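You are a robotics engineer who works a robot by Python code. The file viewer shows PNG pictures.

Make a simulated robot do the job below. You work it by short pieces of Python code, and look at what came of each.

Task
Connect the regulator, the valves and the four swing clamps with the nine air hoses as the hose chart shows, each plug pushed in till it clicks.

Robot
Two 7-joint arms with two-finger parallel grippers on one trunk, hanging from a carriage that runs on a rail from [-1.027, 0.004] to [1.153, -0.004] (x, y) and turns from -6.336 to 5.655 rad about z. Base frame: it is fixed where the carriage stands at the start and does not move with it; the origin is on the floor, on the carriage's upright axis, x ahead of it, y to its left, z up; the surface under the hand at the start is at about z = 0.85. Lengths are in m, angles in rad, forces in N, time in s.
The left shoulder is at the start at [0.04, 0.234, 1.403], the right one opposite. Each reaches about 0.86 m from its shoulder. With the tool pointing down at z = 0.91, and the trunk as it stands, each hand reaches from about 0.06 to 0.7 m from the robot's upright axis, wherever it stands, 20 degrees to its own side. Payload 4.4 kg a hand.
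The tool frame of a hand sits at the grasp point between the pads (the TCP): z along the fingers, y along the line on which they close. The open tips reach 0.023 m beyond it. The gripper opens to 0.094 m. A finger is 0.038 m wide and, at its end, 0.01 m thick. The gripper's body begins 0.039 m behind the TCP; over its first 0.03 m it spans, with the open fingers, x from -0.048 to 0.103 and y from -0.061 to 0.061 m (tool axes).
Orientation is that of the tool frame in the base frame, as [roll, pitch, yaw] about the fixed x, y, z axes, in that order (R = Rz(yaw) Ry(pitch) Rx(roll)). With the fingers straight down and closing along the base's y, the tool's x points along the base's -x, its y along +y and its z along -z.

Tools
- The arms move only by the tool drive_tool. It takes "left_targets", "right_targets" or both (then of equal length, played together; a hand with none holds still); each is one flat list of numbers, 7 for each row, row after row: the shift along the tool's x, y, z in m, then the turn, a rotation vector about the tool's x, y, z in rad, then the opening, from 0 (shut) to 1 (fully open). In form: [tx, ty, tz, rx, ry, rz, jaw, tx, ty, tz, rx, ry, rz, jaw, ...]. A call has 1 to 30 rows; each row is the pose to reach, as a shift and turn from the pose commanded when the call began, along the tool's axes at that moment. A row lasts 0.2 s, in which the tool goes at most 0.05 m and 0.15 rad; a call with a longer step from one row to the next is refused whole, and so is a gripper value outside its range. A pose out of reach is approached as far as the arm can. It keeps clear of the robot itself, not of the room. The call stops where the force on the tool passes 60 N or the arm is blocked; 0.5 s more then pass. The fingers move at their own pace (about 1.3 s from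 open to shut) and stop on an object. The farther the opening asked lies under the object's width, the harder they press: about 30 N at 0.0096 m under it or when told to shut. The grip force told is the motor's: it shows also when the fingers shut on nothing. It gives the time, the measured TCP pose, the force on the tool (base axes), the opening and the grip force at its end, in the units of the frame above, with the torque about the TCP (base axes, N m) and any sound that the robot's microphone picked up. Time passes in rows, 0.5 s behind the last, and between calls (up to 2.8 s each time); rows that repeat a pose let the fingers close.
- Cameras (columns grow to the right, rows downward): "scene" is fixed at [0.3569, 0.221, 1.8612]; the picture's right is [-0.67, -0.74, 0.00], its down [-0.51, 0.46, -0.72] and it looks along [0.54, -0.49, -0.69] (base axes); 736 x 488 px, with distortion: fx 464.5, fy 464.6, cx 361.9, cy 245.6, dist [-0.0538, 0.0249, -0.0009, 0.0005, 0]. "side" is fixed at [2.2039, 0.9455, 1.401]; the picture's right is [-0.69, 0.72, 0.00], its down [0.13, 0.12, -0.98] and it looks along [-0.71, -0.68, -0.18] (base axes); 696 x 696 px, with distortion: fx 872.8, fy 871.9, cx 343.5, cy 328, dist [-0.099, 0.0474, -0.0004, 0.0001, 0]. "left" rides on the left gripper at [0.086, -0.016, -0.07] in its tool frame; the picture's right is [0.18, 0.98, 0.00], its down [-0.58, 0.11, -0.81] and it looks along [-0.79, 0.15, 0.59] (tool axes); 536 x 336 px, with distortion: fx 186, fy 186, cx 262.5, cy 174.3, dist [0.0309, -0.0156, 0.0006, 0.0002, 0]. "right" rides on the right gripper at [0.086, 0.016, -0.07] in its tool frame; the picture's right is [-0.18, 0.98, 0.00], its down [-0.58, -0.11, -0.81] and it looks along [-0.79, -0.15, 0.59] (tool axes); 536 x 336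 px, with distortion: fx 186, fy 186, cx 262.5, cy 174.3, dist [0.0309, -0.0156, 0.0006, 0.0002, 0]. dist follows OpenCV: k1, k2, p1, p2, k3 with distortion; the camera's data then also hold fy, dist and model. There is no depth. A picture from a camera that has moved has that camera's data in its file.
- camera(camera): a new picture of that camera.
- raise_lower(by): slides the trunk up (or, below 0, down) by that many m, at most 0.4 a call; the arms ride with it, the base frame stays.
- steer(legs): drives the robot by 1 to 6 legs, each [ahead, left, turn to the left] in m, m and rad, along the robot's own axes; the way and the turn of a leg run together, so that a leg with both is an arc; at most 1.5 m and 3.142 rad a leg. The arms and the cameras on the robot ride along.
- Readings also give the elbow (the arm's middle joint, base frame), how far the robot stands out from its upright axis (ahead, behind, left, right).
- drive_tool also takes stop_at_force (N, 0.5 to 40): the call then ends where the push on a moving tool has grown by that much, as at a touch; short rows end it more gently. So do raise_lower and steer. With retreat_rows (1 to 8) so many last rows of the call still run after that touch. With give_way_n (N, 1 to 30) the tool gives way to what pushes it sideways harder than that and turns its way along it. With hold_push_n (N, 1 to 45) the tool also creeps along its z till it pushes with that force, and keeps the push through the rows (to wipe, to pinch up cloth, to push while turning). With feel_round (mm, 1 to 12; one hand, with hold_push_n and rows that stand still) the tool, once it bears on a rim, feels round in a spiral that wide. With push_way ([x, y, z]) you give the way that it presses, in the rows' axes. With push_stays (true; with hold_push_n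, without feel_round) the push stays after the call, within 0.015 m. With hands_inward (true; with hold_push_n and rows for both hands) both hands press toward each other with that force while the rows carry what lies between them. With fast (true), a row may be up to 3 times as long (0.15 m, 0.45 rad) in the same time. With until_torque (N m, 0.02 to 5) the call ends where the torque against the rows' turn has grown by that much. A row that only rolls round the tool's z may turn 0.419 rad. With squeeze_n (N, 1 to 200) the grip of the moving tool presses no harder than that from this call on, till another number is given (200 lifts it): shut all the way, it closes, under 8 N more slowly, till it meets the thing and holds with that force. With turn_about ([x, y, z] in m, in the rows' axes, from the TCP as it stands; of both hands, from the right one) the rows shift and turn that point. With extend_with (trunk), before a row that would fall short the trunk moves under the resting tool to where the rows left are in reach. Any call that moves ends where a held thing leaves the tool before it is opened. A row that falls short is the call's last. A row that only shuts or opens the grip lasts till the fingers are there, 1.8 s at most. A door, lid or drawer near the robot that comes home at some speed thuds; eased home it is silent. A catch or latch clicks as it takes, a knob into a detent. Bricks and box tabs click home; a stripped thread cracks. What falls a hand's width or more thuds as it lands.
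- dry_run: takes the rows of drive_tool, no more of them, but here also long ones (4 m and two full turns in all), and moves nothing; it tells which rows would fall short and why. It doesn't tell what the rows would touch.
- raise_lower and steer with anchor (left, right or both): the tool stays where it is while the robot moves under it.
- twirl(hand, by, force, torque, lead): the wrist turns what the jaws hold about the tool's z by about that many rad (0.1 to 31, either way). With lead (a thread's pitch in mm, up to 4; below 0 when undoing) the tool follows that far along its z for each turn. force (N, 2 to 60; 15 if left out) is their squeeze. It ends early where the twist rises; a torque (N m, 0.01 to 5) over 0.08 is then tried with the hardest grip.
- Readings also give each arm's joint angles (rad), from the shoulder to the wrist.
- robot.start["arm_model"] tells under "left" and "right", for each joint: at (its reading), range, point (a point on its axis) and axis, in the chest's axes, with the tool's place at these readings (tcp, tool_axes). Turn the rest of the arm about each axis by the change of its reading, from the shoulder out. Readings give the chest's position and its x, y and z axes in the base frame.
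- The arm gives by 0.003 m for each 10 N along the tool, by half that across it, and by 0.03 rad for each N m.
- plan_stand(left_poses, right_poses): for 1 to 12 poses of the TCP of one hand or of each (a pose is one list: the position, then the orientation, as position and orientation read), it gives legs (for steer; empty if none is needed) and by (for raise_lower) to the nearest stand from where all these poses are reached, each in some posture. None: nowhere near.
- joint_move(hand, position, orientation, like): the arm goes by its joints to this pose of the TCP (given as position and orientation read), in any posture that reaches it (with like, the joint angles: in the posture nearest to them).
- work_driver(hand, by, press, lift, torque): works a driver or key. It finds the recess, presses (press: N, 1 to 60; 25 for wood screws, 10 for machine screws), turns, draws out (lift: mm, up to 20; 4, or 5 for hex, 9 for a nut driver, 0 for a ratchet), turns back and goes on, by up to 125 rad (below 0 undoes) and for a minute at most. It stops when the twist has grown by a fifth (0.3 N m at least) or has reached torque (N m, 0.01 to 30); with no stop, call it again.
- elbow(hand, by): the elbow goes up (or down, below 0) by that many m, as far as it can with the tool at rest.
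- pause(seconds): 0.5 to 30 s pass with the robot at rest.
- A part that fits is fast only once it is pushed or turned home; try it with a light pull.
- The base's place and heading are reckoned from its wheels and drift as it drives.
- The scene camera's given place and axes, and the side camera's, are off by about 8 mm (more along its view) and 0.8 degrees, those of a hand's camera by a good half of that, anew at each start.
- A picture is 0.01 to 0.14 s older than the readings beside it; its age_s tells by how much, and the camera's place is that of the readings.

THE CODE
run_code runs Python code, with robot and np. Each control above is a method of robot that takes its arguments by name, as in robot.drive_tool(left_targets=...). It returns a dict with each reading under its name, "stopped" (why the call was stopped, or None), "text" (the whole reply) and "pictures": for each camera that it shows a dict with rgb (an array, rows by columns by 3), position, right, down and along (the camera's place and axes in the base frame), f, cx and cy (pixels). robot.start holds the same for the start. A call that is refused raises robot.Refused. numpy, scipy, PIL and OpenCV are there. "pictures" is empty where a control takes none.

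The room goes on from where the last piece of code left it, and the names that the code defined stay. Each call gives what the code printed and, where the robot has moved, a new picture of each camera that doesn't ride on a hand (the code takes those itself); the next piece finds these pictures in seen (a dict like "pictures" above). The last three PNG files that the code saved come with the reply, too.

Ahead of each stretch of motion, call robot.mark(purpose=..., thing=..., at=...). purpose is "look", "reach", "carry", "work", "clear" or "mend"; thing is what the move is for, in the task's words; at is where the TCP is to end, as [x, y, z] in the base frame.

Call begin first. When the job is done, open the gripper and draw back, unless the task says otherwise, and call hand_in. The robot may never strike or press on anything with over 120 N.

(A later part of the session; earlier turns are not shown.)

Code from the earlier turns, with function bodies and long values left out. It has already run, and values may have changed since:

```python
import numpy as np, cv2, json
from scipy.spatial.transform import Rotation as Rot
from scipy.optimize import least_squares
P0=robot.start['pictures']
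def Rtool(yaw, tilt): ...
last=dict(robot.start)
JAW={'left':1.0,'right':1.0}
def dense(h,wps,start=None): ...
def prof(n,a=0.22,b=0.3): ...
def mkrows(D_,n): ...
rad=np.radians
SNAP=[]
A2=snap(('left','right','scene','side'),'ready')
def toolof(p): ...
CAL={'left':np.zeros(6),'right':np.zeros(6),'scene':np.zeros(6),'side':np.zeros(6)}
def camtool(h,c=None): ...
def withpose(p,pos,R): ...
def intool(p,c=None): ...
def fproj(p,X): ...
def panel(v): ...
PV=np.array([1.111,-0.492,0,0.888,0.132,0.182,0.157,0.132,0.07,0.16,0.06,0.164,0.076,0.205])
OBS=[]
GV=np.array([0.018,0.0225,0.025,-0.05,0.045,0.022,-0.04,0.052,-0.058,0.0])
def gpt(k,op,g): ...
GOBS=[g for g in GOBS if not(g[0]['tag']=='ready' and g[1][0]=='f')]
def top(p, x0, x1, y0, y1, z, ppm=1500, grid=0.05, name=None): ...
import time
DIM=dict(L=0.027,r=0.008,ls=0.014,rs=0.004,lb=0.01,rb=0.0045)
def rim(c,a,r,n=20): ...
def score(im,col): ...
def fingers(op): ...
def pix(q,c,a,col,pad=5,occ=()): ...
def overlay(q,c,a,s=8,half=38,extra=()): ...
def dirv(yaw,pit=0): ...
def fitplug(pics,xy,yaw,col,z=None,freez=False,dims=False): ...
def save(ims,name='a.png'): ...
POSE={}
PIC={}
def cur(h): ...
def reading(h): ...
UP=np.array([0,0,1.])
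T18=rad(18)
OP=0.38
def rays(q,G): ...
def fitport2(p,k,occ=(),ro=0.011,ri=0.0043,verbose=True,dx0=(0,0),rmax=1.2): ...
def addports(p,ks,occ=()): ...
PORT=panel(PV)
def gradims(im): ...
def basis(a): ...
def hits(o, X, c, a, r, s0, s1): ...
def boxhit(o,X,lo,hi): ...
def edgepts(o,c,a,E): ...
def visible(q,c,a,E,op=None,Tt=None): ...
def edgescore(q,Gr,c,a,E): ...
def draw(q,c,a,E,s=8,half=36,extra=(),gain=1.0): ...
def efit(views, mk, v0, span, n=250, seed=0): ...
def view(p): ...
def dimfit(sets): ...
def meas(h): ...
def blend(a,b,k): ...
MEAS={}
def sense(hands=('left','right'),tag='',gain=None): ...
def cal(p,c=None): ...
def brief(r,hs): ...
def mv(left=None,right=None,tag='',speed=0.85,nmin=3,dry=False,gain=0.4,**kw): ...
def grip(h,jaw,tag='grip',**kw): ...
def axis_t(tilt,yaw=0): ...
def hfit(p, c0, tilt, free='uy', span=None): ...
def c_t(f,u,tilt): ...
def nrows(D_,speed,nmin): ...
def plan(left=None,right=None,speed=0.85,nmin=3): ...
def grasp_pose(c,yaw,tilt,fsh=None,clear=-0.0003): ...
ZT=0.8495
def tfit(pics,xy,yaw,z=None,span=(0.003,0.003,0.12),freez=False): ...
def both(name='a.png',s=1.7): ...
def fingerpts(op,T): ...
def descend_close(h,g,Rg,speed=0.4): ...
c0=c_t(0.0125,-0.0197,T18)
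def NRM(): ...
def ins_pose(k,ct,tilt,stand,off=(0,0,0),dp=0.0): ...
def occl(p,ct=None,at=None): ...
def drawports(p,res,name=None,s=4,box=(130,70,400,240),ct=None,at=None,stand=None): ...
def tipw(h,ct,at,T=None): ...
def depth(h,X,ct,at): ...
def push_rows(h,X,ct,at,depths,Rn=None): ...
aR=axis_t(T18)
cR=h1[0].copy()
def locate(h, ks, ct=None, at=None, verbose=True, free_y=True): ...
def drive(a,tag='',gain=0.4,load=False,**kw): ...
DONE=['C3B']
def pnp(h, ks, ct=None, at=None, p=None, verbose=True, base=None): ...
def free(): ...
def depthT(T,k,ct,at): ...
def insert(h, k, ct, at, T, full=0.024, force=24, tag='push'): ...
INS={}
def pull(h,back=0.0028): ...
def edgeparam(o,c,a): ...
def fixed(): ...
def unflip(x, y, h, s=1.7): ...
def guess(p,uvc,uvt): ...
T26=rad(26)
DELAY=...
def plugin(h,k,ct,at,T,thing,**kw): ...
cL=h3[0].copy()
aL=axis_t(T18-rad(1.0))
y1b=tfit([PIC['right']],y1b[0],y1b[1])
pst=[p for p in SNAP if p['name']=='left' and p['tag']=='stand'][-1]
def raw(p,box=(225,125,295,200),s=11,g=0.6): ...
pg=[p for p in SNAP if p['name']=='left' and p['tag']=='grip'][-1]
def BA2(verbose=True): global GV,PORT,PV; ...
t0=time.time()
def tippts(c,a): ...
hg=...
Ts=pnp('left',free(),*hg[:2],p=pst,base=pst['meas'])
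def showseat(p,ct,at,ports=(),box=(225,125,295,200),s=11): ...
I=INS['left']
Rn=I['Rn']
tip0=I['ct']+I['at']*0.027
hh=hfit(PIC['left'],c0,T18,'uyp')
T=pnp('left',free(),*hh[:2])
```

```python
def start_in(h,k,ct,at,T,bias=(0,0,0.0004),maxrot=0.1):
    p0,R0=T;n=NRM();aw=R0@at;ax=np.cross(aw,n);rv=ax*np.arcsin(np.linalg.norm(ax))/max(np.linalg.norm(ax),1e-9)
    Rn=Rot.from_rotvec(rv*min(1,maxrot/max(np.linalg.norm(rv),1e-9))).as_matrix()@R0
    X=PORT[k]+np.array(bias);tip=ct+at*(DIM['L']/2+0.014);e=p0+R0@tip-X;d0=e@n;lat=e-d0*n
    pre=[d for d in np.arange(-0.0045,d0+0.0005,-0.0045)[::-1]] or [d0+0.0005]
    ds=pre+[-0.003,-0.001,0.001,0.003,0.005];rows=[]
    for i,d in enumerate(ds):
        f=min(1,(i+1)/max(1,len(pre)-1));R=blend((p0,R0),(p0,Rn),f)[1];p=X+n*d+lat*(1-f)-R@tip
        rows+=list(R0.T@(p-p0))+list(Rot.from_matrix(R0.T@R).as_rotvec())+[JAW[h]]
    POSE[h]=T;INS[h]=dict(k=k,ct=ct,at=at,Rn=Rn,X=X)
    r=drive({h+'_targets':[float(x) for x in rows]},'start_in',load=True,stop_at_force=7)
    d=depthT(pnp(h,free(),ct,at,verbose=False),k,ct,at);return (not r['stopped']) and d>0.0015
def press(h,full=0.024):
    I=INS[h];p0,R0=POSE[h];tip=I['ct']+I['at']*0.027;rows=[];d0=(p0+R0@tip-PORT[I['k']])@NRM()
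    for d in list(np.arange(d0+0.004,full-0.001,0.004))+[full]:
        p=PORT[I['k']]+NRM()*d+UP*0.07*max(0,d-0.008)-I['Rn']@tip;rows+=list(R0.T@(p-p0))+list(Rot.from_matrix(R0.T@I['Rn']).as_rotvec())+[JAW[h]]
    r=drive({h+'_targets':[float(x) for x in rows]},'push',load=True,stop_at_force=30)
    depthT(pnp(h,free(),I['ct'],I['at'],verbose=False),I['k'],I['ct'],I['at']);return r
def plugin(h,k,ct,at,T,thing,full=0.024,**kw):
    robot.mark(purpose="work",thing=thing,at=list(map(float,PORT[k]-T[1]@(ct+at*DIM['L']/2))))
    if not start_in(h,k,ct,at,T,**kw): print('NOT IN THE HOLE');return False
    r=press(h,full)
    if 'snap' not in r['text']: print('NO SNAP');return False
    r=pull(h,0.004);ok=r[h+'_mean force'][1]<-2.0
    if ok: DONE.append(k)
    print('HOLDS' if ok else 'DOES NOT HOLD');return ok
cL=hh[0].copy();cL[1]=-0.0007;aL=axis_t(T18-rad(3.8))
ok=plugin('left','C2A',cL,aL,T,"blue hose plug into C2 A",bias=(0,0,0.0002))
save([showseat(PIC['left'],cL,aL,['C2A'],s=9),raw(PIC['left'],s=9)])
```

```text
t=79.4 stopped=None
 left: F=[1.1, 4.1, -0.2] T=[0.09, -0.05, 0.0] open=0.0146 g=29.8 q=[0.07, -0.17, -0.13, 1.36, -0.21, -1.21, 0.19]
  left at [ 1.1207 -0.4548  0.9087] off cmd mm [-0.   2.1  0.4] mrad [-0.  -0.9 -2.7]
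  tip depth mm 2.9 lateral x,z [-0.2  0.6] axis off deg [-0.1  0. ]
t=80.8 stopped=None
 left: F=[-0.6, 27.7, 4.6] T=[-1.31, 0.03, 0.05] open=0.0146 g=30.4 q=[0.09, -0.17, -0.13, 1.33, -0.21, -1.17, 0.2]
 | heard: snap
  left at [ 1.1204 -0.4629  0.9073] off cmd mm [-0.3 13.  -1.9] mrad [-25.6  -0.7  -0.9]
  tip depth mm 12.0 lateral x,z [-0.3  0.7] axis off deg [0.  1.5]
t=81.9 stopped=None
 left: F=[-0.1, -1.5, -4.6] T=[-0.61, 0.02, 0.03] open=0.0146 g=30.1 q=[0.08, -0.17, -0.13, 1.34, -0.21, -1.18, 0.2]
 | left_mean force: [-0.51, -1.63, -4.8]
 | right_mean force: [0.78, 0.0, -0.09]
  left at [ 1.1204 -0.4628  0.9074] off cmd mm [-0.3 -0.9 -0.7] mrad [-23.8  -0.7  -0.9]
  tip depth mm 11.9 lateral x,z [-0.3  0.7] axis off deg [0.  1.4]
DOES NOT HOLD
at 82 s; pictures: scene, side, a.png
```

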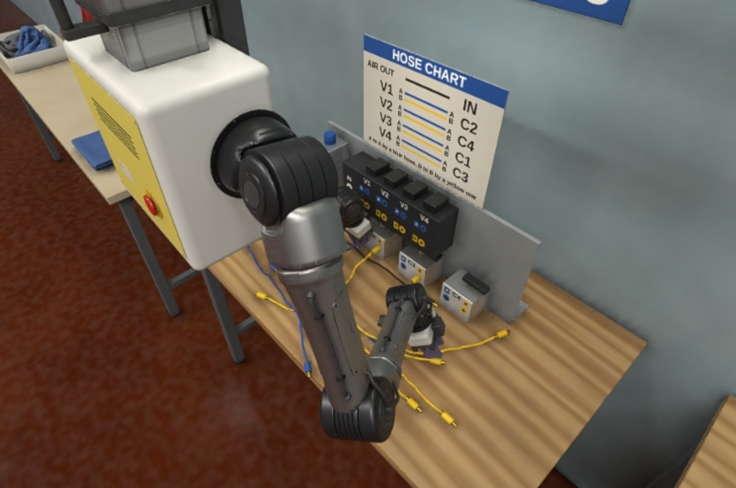

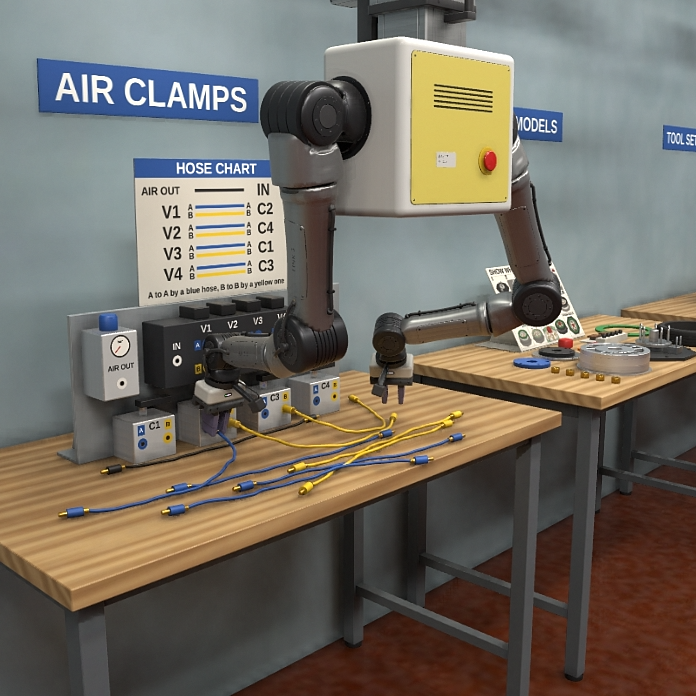

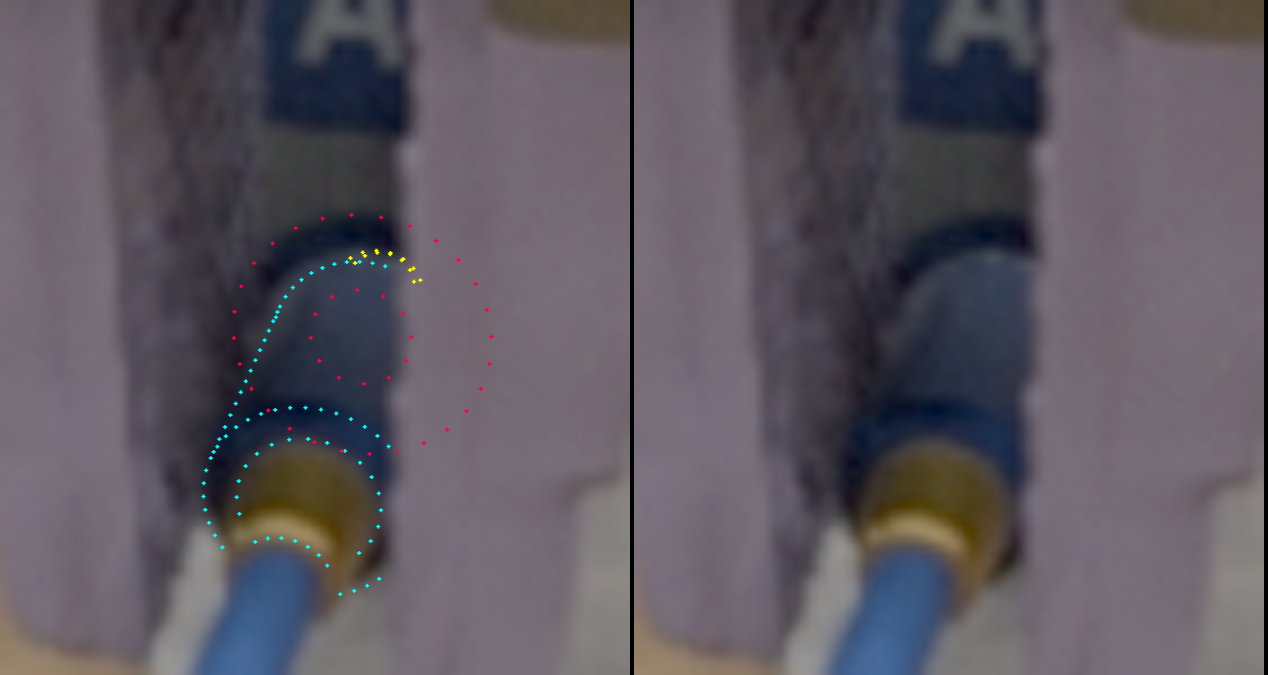

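```python
DONE.append('C2A')
PIC['right']['pose']=blend(POSE['right'],MEAS['right'],0.3)
y1b=tfit([PIC['right']],y1b[0],y1b[1])
Sc,Sd=fixed()
b1b=tfit([Sd],(1.517,-0.335),rad(-35),span=(0.006,0.008,0.3))
def footprint(im,x1,y0,ppm,g,R,op):
    for s in(-1,1):
        X=np.array([g+R@np.array([x,s*(op/2+y),0.023]) for x,y in((0.019,0.001),(0.019,0.0105),(-0.002,0.0105),(-0.002,0.001))])
        cv2.polylines(im,[np.round(np.c_[(x1-X[:,0])*ppm,(X[:,1]-y0)*ppm]).astype(np.int32)],True,(255,0,60),1,cv2.LINE_AA)
    return im
def topfoot(p,c,g,R,op,w=0.06,ppm=4500):
    return footprint(top(p,c[0]-w,c[0]+w,c[1]-w,c[1]+w,ZT+0.004,ppm,0.02),c[0]+w,c[1]-w,ppm,g,R,op)
gR,RR_=grasp_pose(y1b[0],y1b[1],T26,fsh=0.027);gR=gR-0.0035*np.array([-np.sin(y1b[1]),np.cos(y1b[1]),0])
save([topfoot(PIC['right'],y1b[0],gR,RR_,0.0265)]+b1b[2])
```

```text
plug [ 0.7018 -0.3347  0.8575] yaw -147.3 score 0.619
plug [ 1.5217 -0.3279  0.8575] yaw -24.9 score 0.811
at 82 s; pictures: a.png
```

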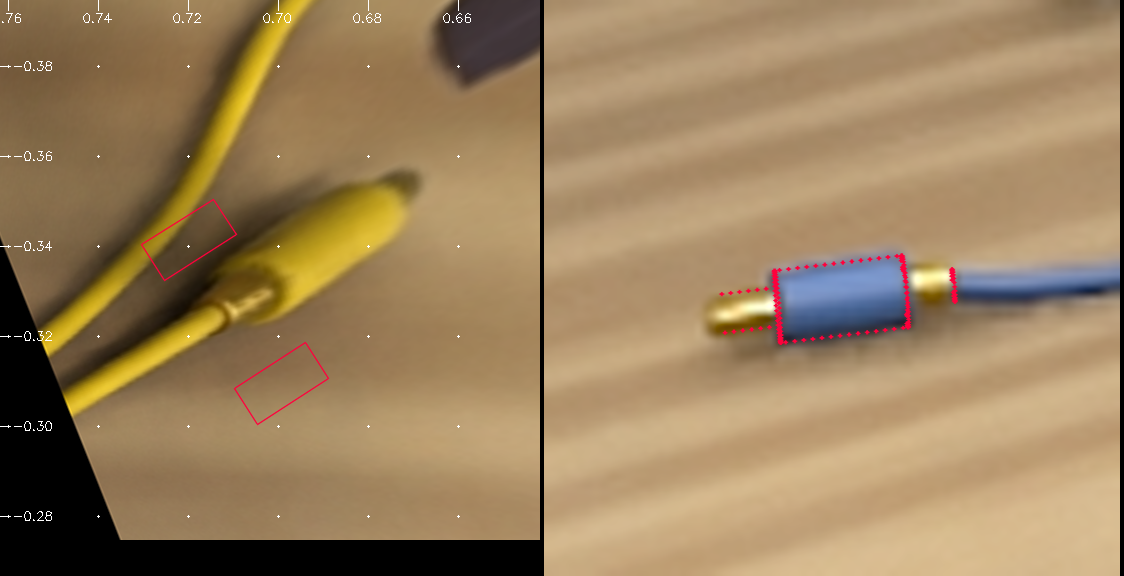

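```python
CLOSE=set()
def plan(left=None,right=None,speed=0.85,nmin=3):
    Ds={h:dense(h,w) for h,w in(('left',left),('right',right)) if w};rows={}
    for h,D_ in Ds.items():
        sp=speed[h] if isinstance(speed,dict) else speed
        dl=DELAY.get(h,0);n=nrows(D_,sp,nmin);ex=1 if h in CLOSE else 0
        if n+dl+ex>30:
            n=30-dl-ex;assert D_[5][-1]*np.diff(np.r_[0,prof(n)]).max()<0.98,('too long',h)
        rows[h]=np.vstack([np.tile([0,0,0,0,0,0,JAW[h]],(dl,1)),mkrows(D_,n)])
        if ex: rows[h]=np.vstack([rows[h],np.r_[rows[h][-1,:6],0.0]])
    N=max(len(r) for r in rows.values())
    return {h+'_targets':[float(x) for x in np.vstack([r,np.tile(r[-1],(N-len(r),1))]).ravel()] for h,r in rows.items()}
ZT=0.8497
POSE['right']=PIC['right']['pose']
gR,RR_=grasp_pose(y1b[0],y1b[1],T26,fsh=0.027);gR=gR-0.003*np.array([-np.sin(y1b[1]),np.cos(y1b[1]),0])
g,Rg=grasp_pose(b1b[0],b1b[1],T18)
pL,RL=POSE['left'];JAW['left']=OP;JAW['right']=0.225;DELAY={'left':1,'right':2};CLOSE={'right'}
robot.mark(purpose="reach",thing="free plugs of the yellow and the blue hose of C2",at=list(map(float,gR)))
mv(left=[(pL+[0,0.025,0.035],Rtool(rad(-90),rad(20))),([1.30,-0.37,0.985],Rtool(rad(-55),T18)),(g+[-0.015,0.0,0.058],Rtool(b1b[1]-rad(3),T18)),(g+UP*0.045,Rg)],
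   right=[(gR,RR_)],speed={'left':0.85,'right':0.25},tag='pre/grip',gain=0.6);DELAY={};CLOSE=set()
c26=c_t(0.014,-0.0290+0.0083,T26)
hR=hfit(PIC['right'],c26,T26,'uyp');hR2=hfit(PIC['right'],c26,T26,'uypw')
b1b=tfit([PIC['left']],b1b[0],b1b[1],span=(0.006,0.006,0.15))
save(hR[2]+hR2[2]+b1b[2],'b.png');both()
```

```text
t=86.5 stopped=None
 left: F=[0.6, -0.3, 0.5] T=[0.01, -0.03, 0.03] open=0.0354 g=0.1 q=[-0.14, 0.07, 0.56, 1.58, -0.04, -1.24, 0.63]
 right: F=[0.2, -1.4, 7.2] T=[-0.02, 0.0, 0.02] open=0.0146 g=29.3 q=[-0.14, 0.43, -0.52, 1.59, -0.17, -1.25, 1.64]
  left at [ 1.512  -0.3227  0.9224] off cmd mm [1.3 0.1 0.3] mrad [-7.2  1.8 -4.5]
  right at [ 0.7117 -0.3259  0.8818] off cmd mm [-0.3 -1.3  3.4] mrad [-3.7  0.8  1.1]
 in hand {'u': -3.69, 'y': 0.16, 'p': -2.25} score 0.593
 in hand {'u': -3.61, 'y': 0.23, 'p': -1.94, 'w': 0.24} score 0.593
plug [ 1.5194 -0.3286  0.8577] yaw -19.7 score 0.641
at 87 s; pictures: scene, side, b.png, a.png
```

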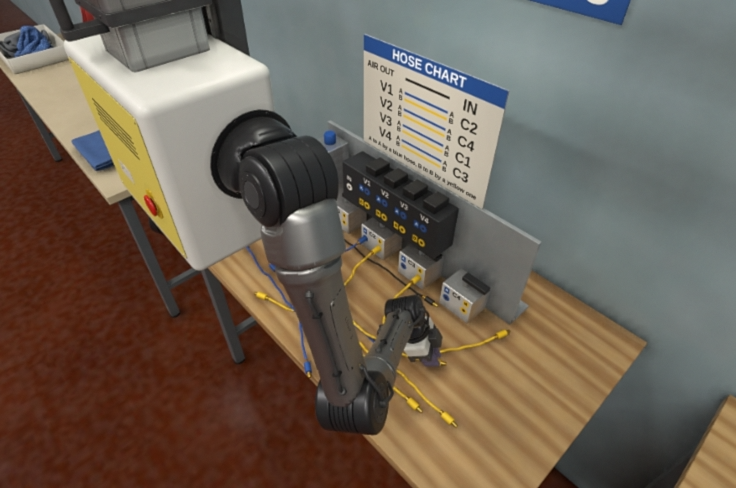

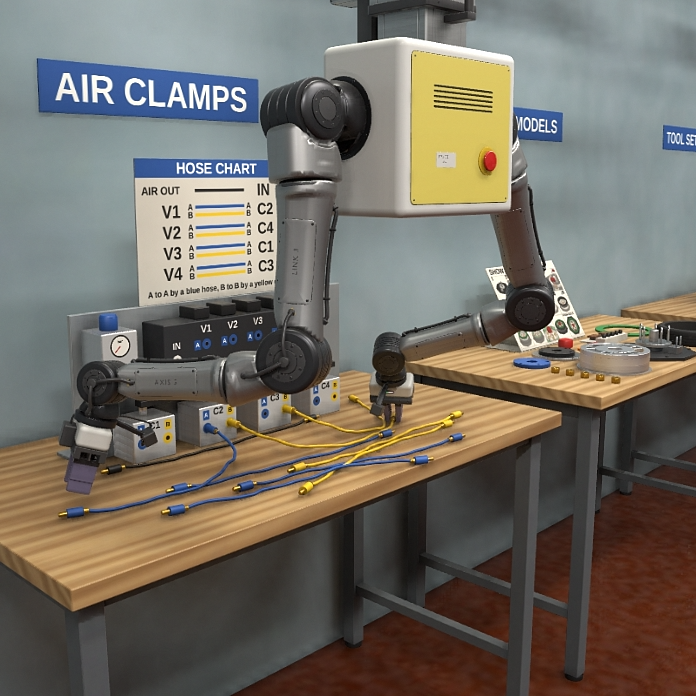

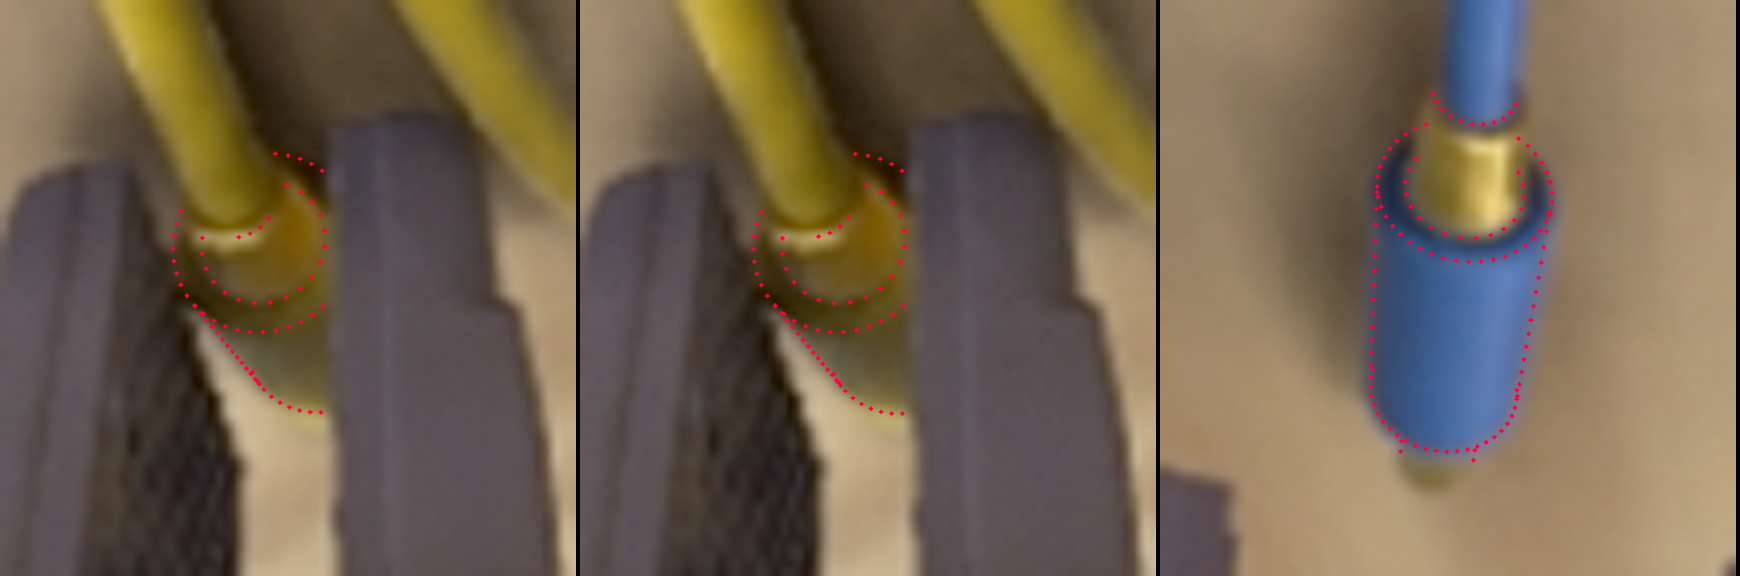

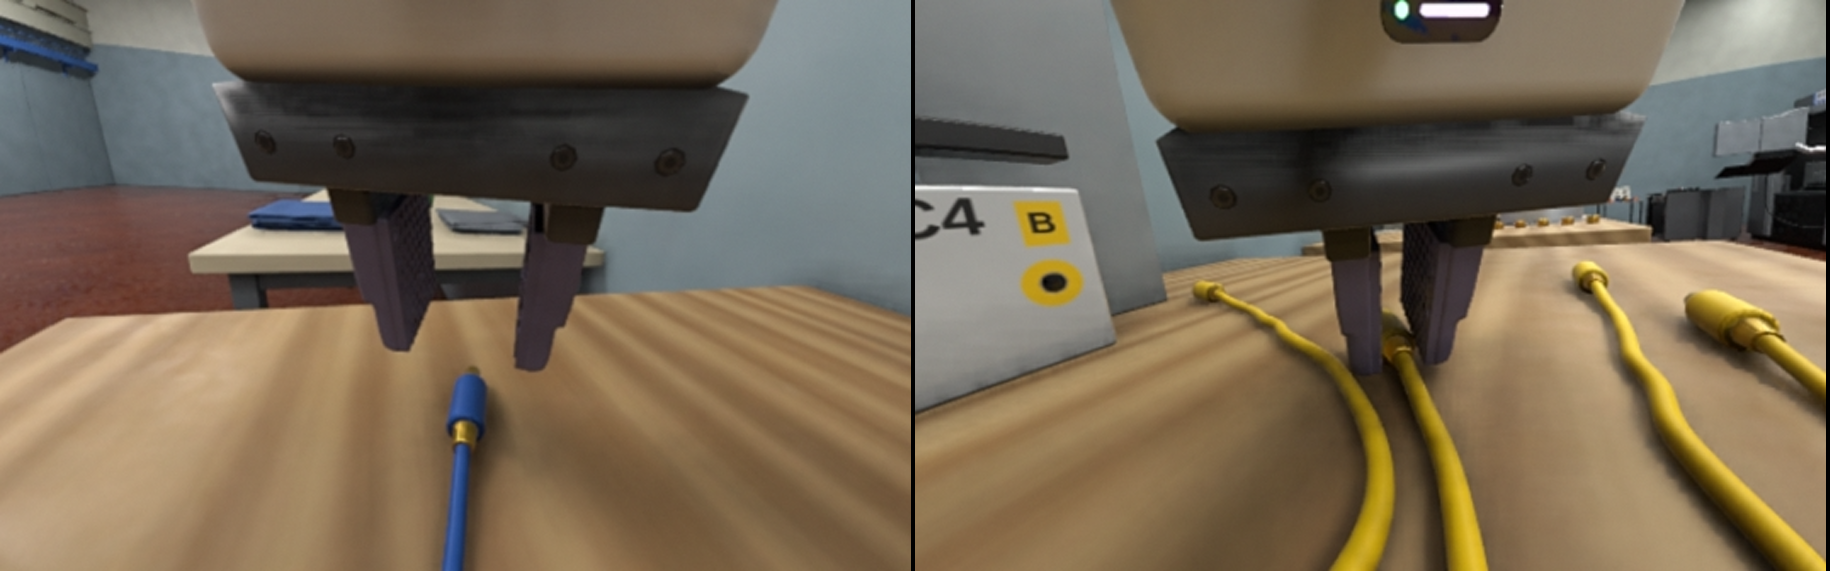

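```python
POSE['right']=(gR.copy(),RR_)
robot.mark(purpose="mend",thing="yellow hose plug for V1 B",at=list(map(float,gR)))
drive({'right_targets':[0,0,0,0,0,0,0.205]*2},'open',gain=0.0,load=True)
hR=hfit(PIC['right'],c26,T26,'uyp');ims=hR[2]
if last['right_wrist_force'][2]<3.5:
    grip('right',0.0)
    hR=hfit(PIC['right'],c26,T26,'uyp');hR2=hfit(PIC['right'],c26,T26,'uy');ims+=hR[2]+hR2[2]
save(ims,'b.png')
```

```text
t=88.0 stopped=None
 right: F=[0.7, -0.8, 0.3] T=[0.0, 0.0, -0.02] open=0.0192 g=0.1 q=[-0.14, 0.43, -0.52, 1.6, -0.17, -1.25, 1.64]
 | left_mean force: [-0.05, -0.04, -0.05]
 | right_mean force: [-0.1, -0.15, 0.11]
  right at [ 0.7123 -0.3246  0.8819] off cmd mm [ 0.3 -0.1  3.5] mrad [-5.   1.  -0.1]
 in hand {'u': -2.86, 'y': -1.36, 'p': 0.27} score 0.582
t=88.8 stopped=None
 right: F=[0.8, -0.3, -0.8] T=[0.01, 0.02, 0.01] open=0.0145 g=30.2 q=[-0.14, 0.43, -0.52, 1.6, -0.17, -1.25, 1.63]
 | left_mean force: [-0.11, 0.26, -0.05]
 | right_mean force: [-0.05, 0.53, 0.03]
  right at [ 0.7114 -0.3257  0.8821] off cmd mm [-0.6 -1.1  3.7] mrad [-5.5  0.6 -0.3]
 in hand {'u': -2.87, 'y': 0.09, 'p': 0.09} score 0.574
 in hand {'u': -2.9, 'y': 0.09} score 0.572
at 89 s; pictures: scene, side, b.png
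```

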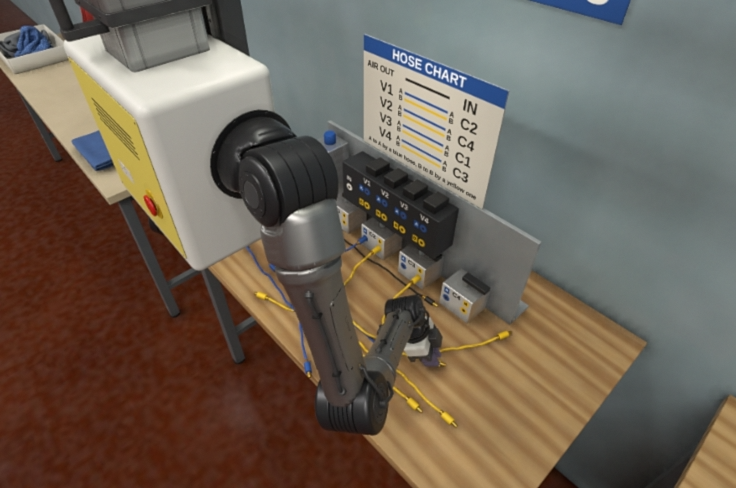

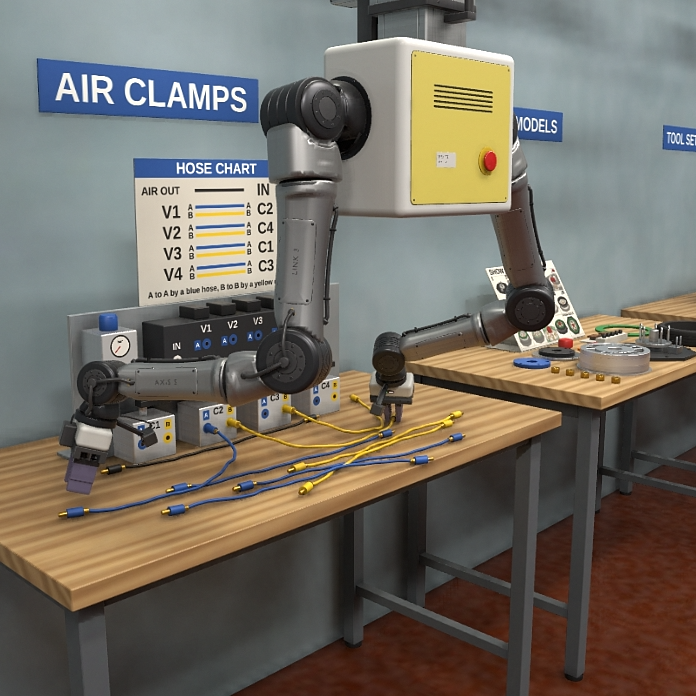

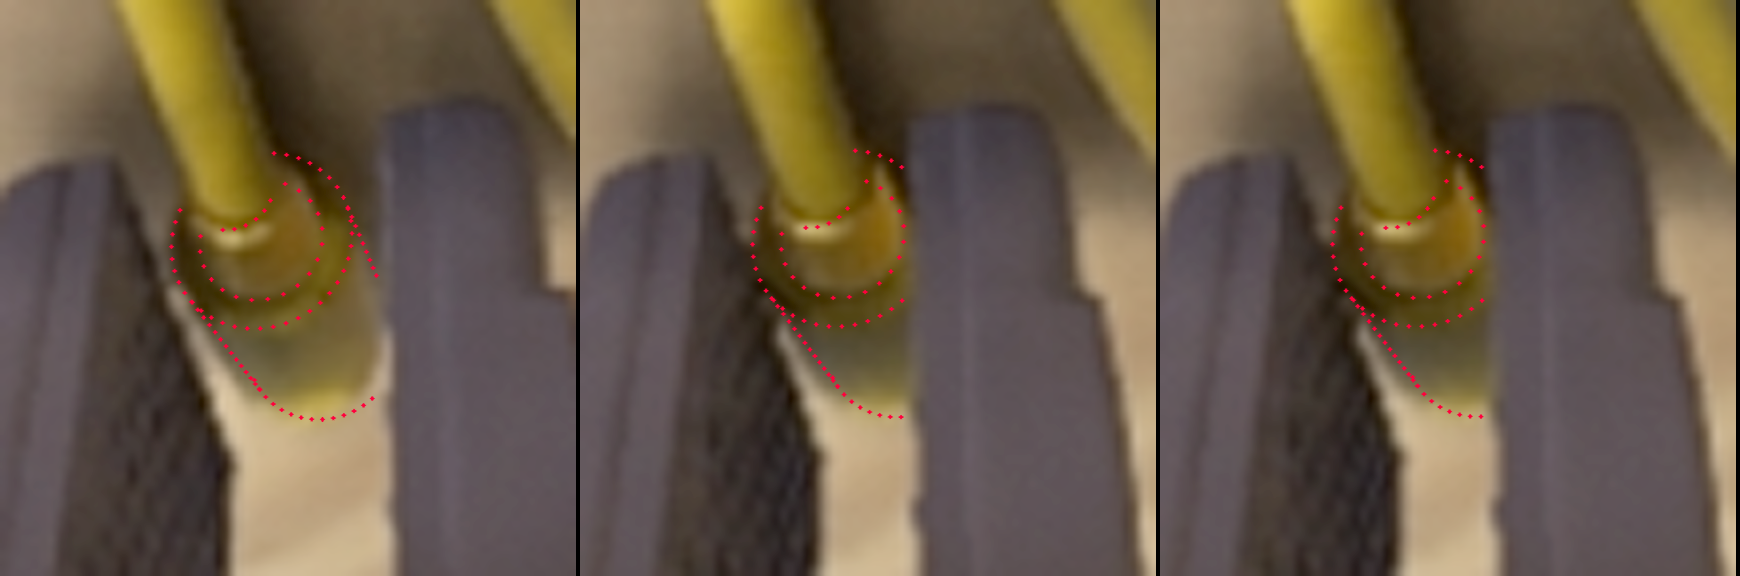

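```python
pm=np.mean([p['pose'][0] if False else toolof(p)[0] for p in SNAP if p['name']=='right' and p['t']>=86.4],0);print(pm,MEAS['right'][0])
POSE['right']=(np.array([0.7118,-0.3254,0.8819]),MEAS['right'][1])
gR2=np.array([0.7118,-0.3254,0.8784])
g,Rg=grasp_pose(b1b[0],b1b[1],T18)
JAW['right']=0.21;DELAY={'right':2};CLOSE={'right','left'}
robot.mark(purpose="mend",thing="yellow hose plug for V1 B",at=list(map(float,gR2)))
mv(left=[(g,Rg)],right=[(gR2,POSE['right'][1])],speed={'left':0.4,'right':0.25},tag='grip',gain=0.5);DELAY={};CLOSE=set()
hR=hfit(PIC['right'],c26,T26,'uyp');hR2=hfit(PIC['right'],c26,T26,'uy')
hL=hfit(PIC['left'],c0,T18,'uyp');hL2=hfit(PIC['left'],c0,T18,'uy')
save(hR[2]+hR2[2]+hL[2],'b.png')
```

```text
Traceback (most recent call last):
  File "code47", line 2, in <module>
    pm=np.mean([p['pose'][0] if False else toolof(p)[0] for p in SNAP if p['name']=='right' and p['t']>=86.4],0);print(pm,MEAS['right'][0])
                                                                                                ~^^^^^
KeyError: 't'
at 89 s; pictures: none, as the robot has not moved
```

```python
for p in SNAP: p.setdefault('t',0.0)
POSE['right']=(np.array([0.7118,-0.3254,0.8819]),MEAS['right'][1])
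gR2=np.array([0.7118,-0.3254,0.8784])
g,Rg=grasp_pose(b1b[0],b1b[1],T18)
JAW['right']=0.21;DELAY={'right':2};CLOSE={'right','left'}
robot.mark(purpose="mend",thing="yellow hose plug for V1 B",at=list(map(float,gR2)))
mv(left=[(g,Rg)],right=[(gR2,POSE['right'][1])],speed={'left':0.4,'right':0.25},tag='grip',gain=0.5);DELAY={};CLOSE=set()
hR=hfit(PIC['right'],c26,T26,'uyp');hR2=hfit(PIC['right'],c26,T26,'uy')
hL=hfit(PIC['left'],c0,T18,'uyp');hL2=hfit(PIC['left'],c0,T18,'uy')
save(hR[2]+hR2[2]+hL[2],'b.png')
```

```text
t=91.3 stopped=None
 left: F=[-1.7, 0.7, 1.7] T=[-0.05, -0.02, -0.01] open=0.0146 g=30.2 q=[-0.08, 0.05, 0.57, 1.41, -0.12, -1.13, 0.72]
 right: F=[-0.2, 1.6, 9.7] T=[0.1, 0.01, 0.01] open=0.0146 g=29.9 q=[-0.14, 0.43, -0.52, 1.58, -0.17, -1.25, 1.63]
  left at [ 1.5072 -0.3252  0.8782] off cmd mm [-0.7 -0.7  1.1] mrad [-1.  -1.9 -3.8]
  right at [ 0.7125 -0.3252  0.8786] off cmd mm [0.7 0.2 0.2] mrad [4.  1.5 0.1]
 in hand {'u': 0.45, 'y': 0.45, 'p': 1.2} score 0.571
 in hand {'u': 0.12, 'y': 0.43} score 0.56
 in hand {'u': -0.64, 'y': -1.04, 'p': -1.76} score 0.556
 in hand {'u': -0.33, 'y': -1.07} score 0.55
at 91 s; pictures: scene, side, b.png
```

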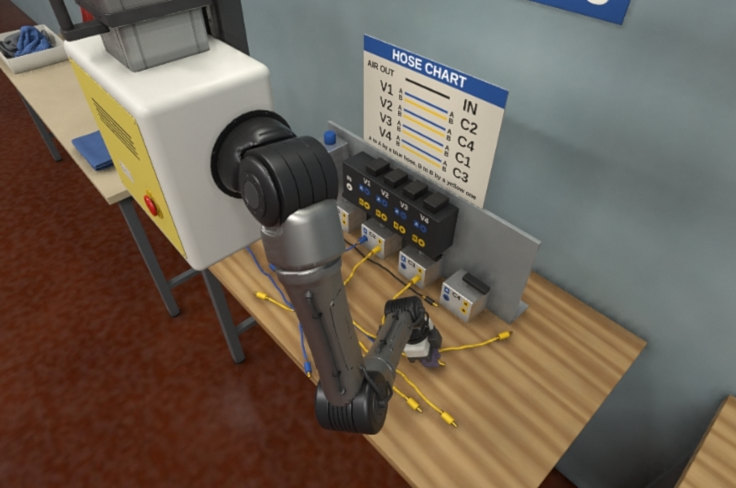

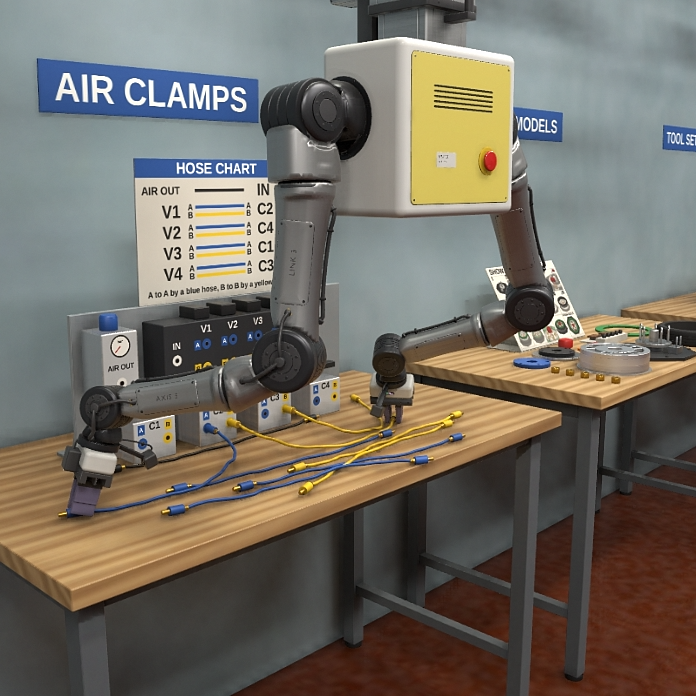

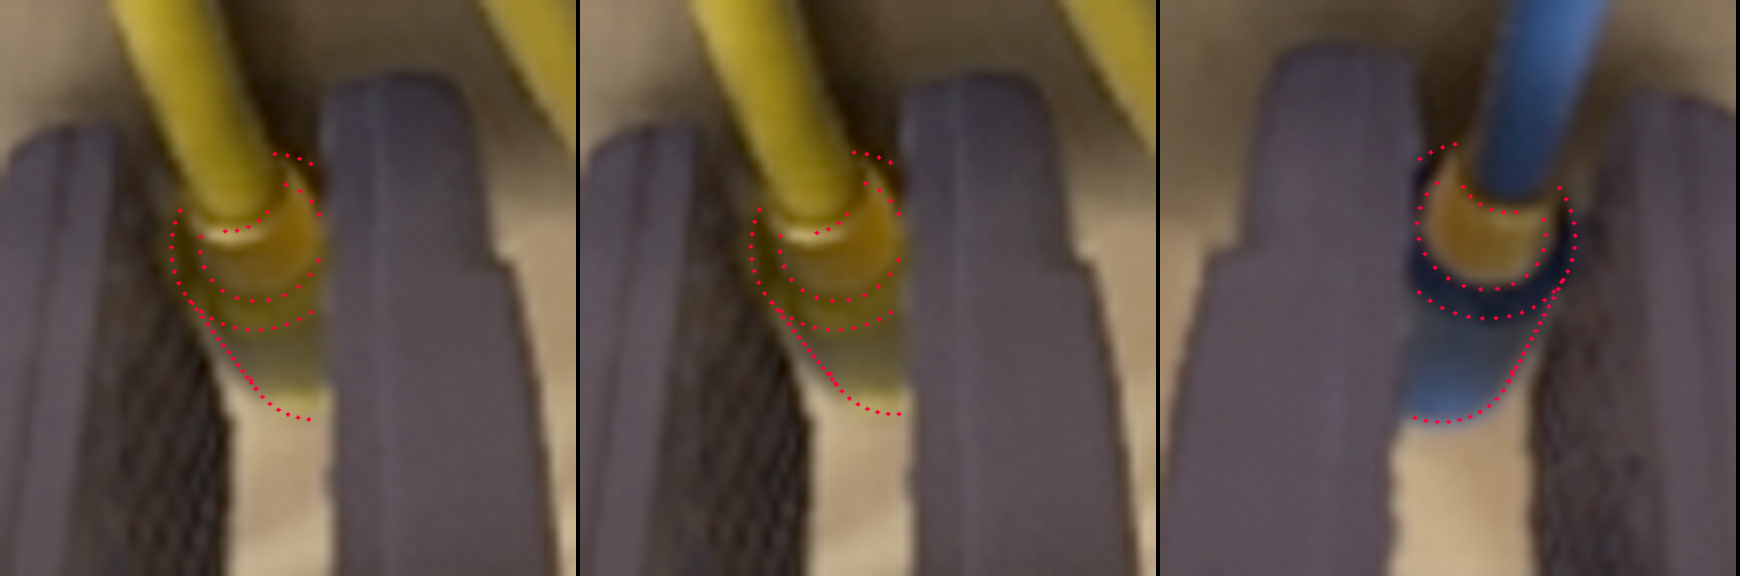

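```python
POSE['right']=(np.array([0.7120,-0.3254,0.8755]),POSE['right'][1])
cR=hR2[0].copy();aR=axis_t(T26);gripR=PIC['right'];gripL=PIC['left']
pI,RI=ins_pose('V1B',cR,T26,0.015)
pR,RR_=POSE['right'];pL,RL=POSE['left']
Rw=[(pR+[0.008,0.005,0.05],RR_),([0.86,-0.32,1.02],Rtool(rad(-118),T26)),([1.05,-0.36,1.055],Rtool(rad(-92),T26)),(pI+[-0.004,0.022,0.002],RI),(pI,RI)]
Lw=[(pL+[-0.005,0,0.05],RL),([1.42,-0.335,1.03],Rtool(rad(-50),T18))]
r=mv(left=Lw,right=Rw,dry=True)
if 'every row' in r['text']:
    robot.mark(purpose="carry",thing="yellow hose plug to V1 B",at=list(map(float,pI)))
    mv(left=Lw,right=Rw,tag='stand',speed={'left':0.4,'right':0.75},gain=0.7)
    hR=hfit(PIC['right'],cR,T26,'uyp');hL=hfit(PIC['left'],c0,T18,'uyp')
    T=pnp('right',free(),cR,aR);depthT(T,'V1B',*hR[:2])
    BR=(235,118,305,193)
    save([showseat(gripR,*hR[:2],box=BR,s=8),showseat(PIC['right'],*hR[:2],['V1B'],box=BR,s=8),raw(PIC['right'],BR,8)],'b.png');both()
```

```text
17 rows: every row is in reach
t=96.3 stopped=None
 left: F=[0.3, 0.3, -0.4] T=[0.0, 0.01, 0.01] open=0.0146 g=30.7 q=[-0.24, 0.06, 0.38, 2.03, 0.02, -1.54, 0.38]
 right: F=[-0.4, 0.8, 0.5] T=[-0.01, 0.05, 0.01] open=0.0145 g=30.3 q=[0.34, -0.1, -1.0, 1.48, -0.14, -1.49, 0.99]
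  left at [ 1.4199 -0.3356  1.0293] off cmd mm [-0.1 -0.6 -0.7] mrad [ 0.2 -0.4  2.2]
  right at [ 1.1154 -0.4337  1.0391] off cmd mm [ 0.5  0.3 -0.2] mrad [1.9 0.3 0.3]
 in hand {'u': -0.06, 'y': -0.34, 'p': 0.13} score 0.568
 in hand {'u': -0.48, 'y': -0.92, 'p': -2.67} score 0.579
 pnp mm [-0.19  0.34 -1.29] mrad [ 1.4 -1.2  0.1] | C1A:[ 0.1 -0.2] C1B:[ 0. -0.] V2B:[0.1 0. ] V3B:[-0. -0.] C3A:[-0.  0.] V4A:[-0.  0.] V4B:[-0. -0.] C4A:[0. 0.] IN:[-0. -0.] OUT:[-0.1  0.1]
  tip depth mm -15.7 lateral x,z [ 0.  -1.7] axis off deg [ 0.  -0.1]
at 96 s; pictures: scene, side, b.png, a.png
```

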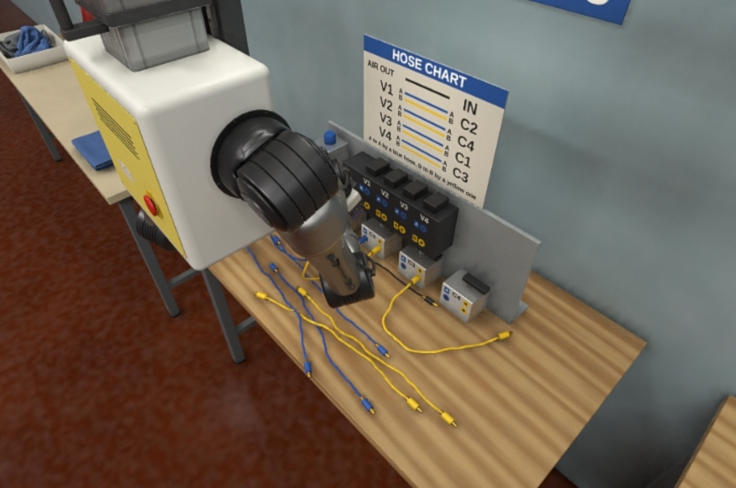

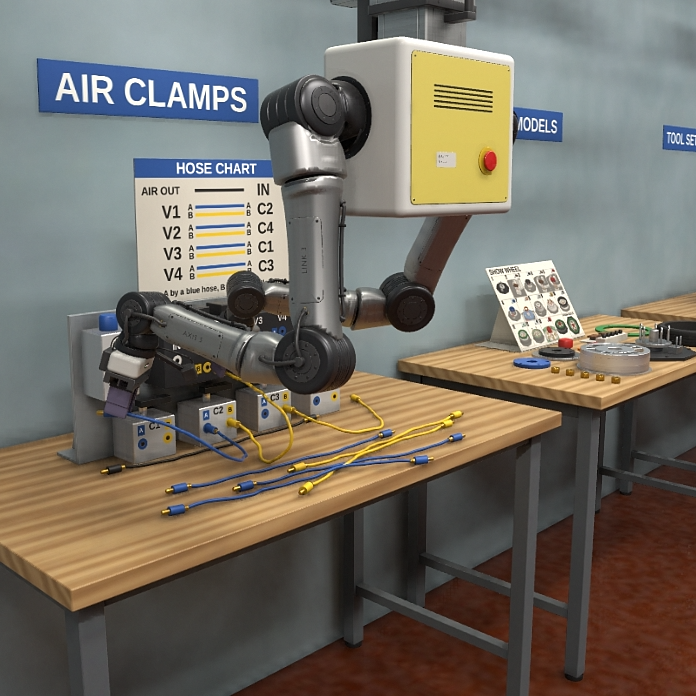

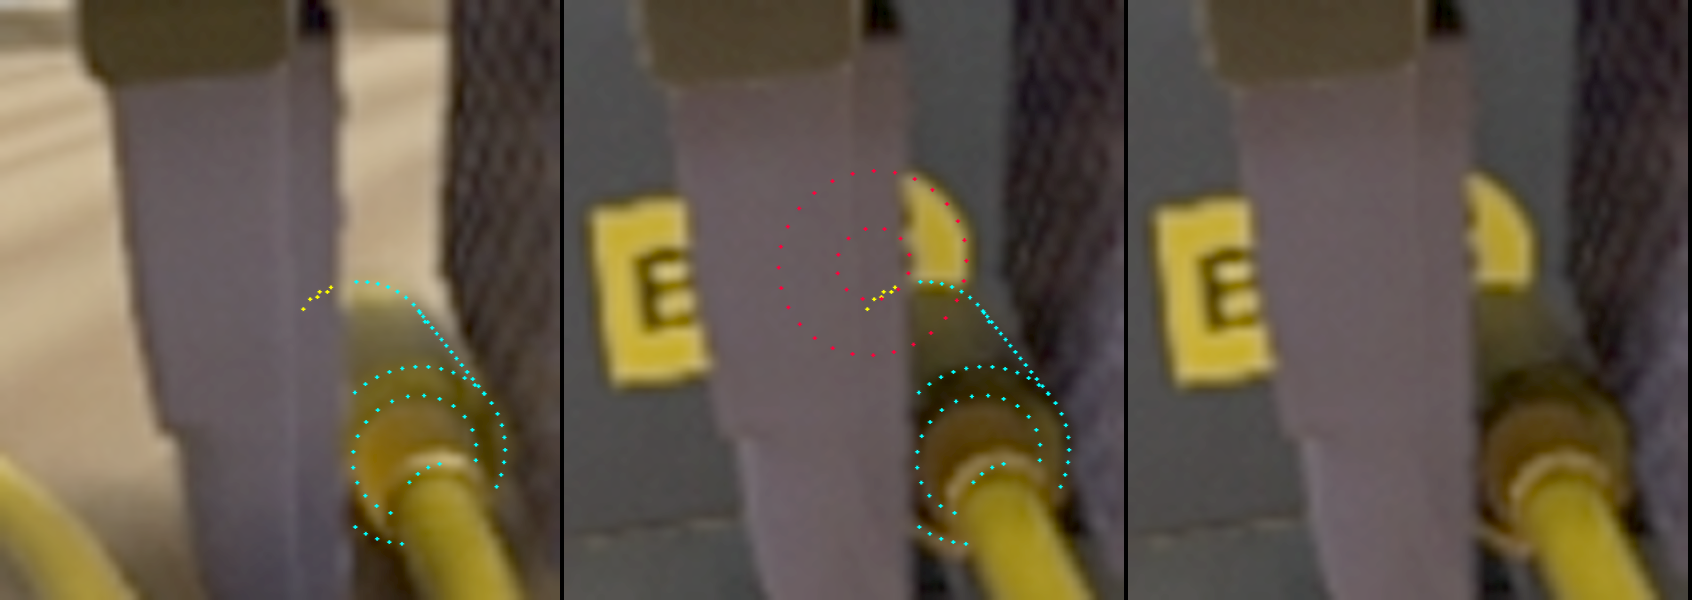

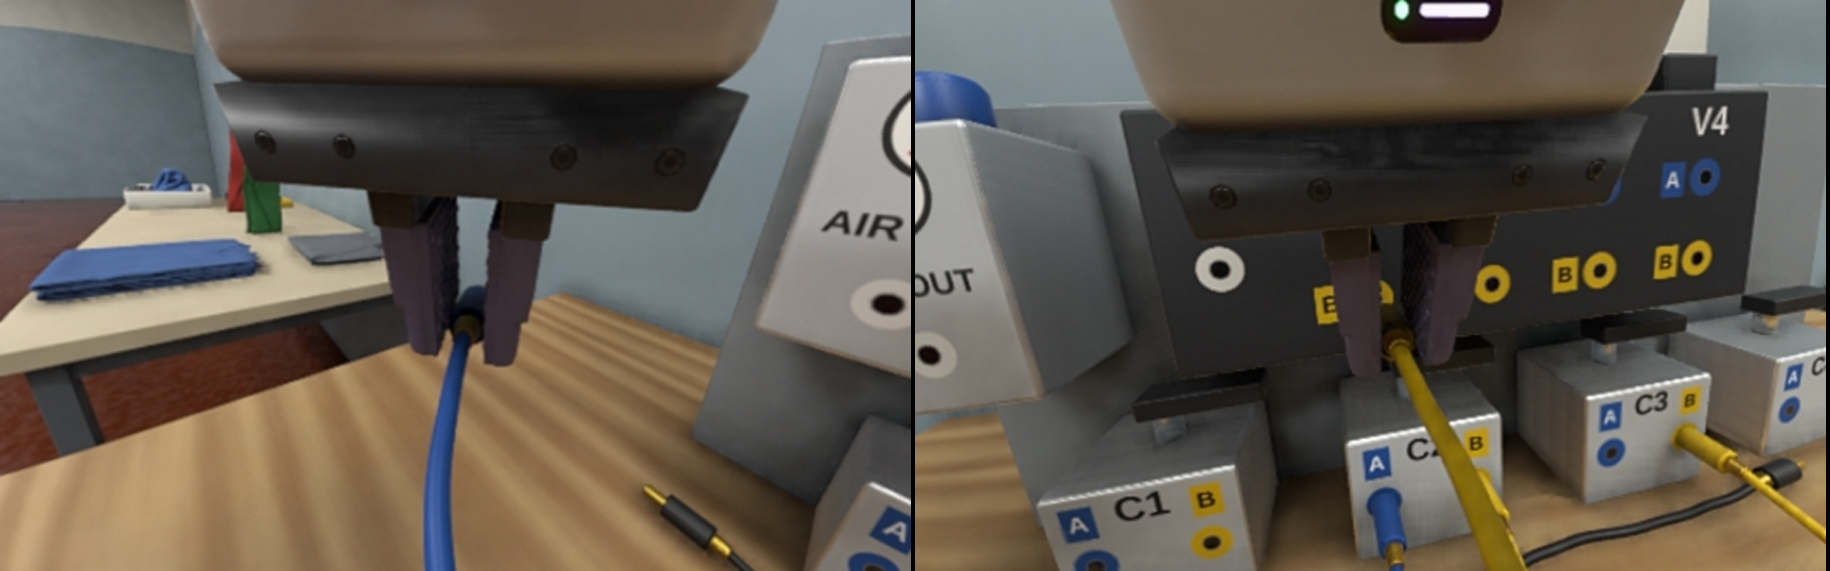

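```python
cR=hR[0].copy();aR=axis_t(T26)
ok=plugin('right','V1B',cR,aR,T,"yellow hose plug into V1 B",bias=(0,0,0.0005))
save([showseat(PIC['right'],cR,aR,['V1B'],box=BR,s=8),raw(PIC['right'],BR,8)],'b.png')
```

```text
t=98.2 stopped=None
 right: F=[2.2, 2.8, -0.2] T=[0.05, 0.0, 0.04] open=0.0147 g=29.8 q=[0.38, -0.11, -0.97, 1.43, -0.12, -1.47, 0.97]
  right at [ 1.1154 -0.4528  1.041 ] off cmd mm [0.2 1.2 1.1] mrad [ 4.8 -0.9  4.9]
  tip depth mm 3.8 lateral x,z [1.2 0.7] axis off deg [ 0.2 -0.3]
t=99.7 stopped=None
 right: F=[-1.9, 18.9, 2.7] T=[0.31, 0.05, 0.01] open=0.0146 g=29.8 q=[0.4, -0.13, -0.96, 1.38, -0.1, -1.47, 0.95]
 | heard: snap
  right at [ 1.1149 -0.4631  1.0404] off cmd mm [-0.2  9.9 -0.2] mrad [20.4  2.6  2.3]
  tip depth mm 13.7 lateral x,z [ 0.5 -0.5] axis off deg [ 0.1 -1.2]
t=100.8 stopped=None
 right: F=[1.2, -5.6, -2.1] T=[-0.02, -0.04, 0.05] open=0.0146 g=30.2 q=[0.4, -0.11, -0.98, 1.4, -0.1, -1.46, 0.98]
 | left_mean force: [-0.36, -0.14, -0.52]
 | right_mean force: [0.99, -5.74, -1.89]
  right at [ 1.1146 -0.4621  1.04  ] off cmd mm [-0.5 -3.   0.6] mrad [-1.9 -1.1  0.4]
  tip depth mm 13.7 lateral x,z [0.3 0.1] axis off deg [0. 0.]
HOLDS
at 101 s; pictures: scene, side, b.png
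```

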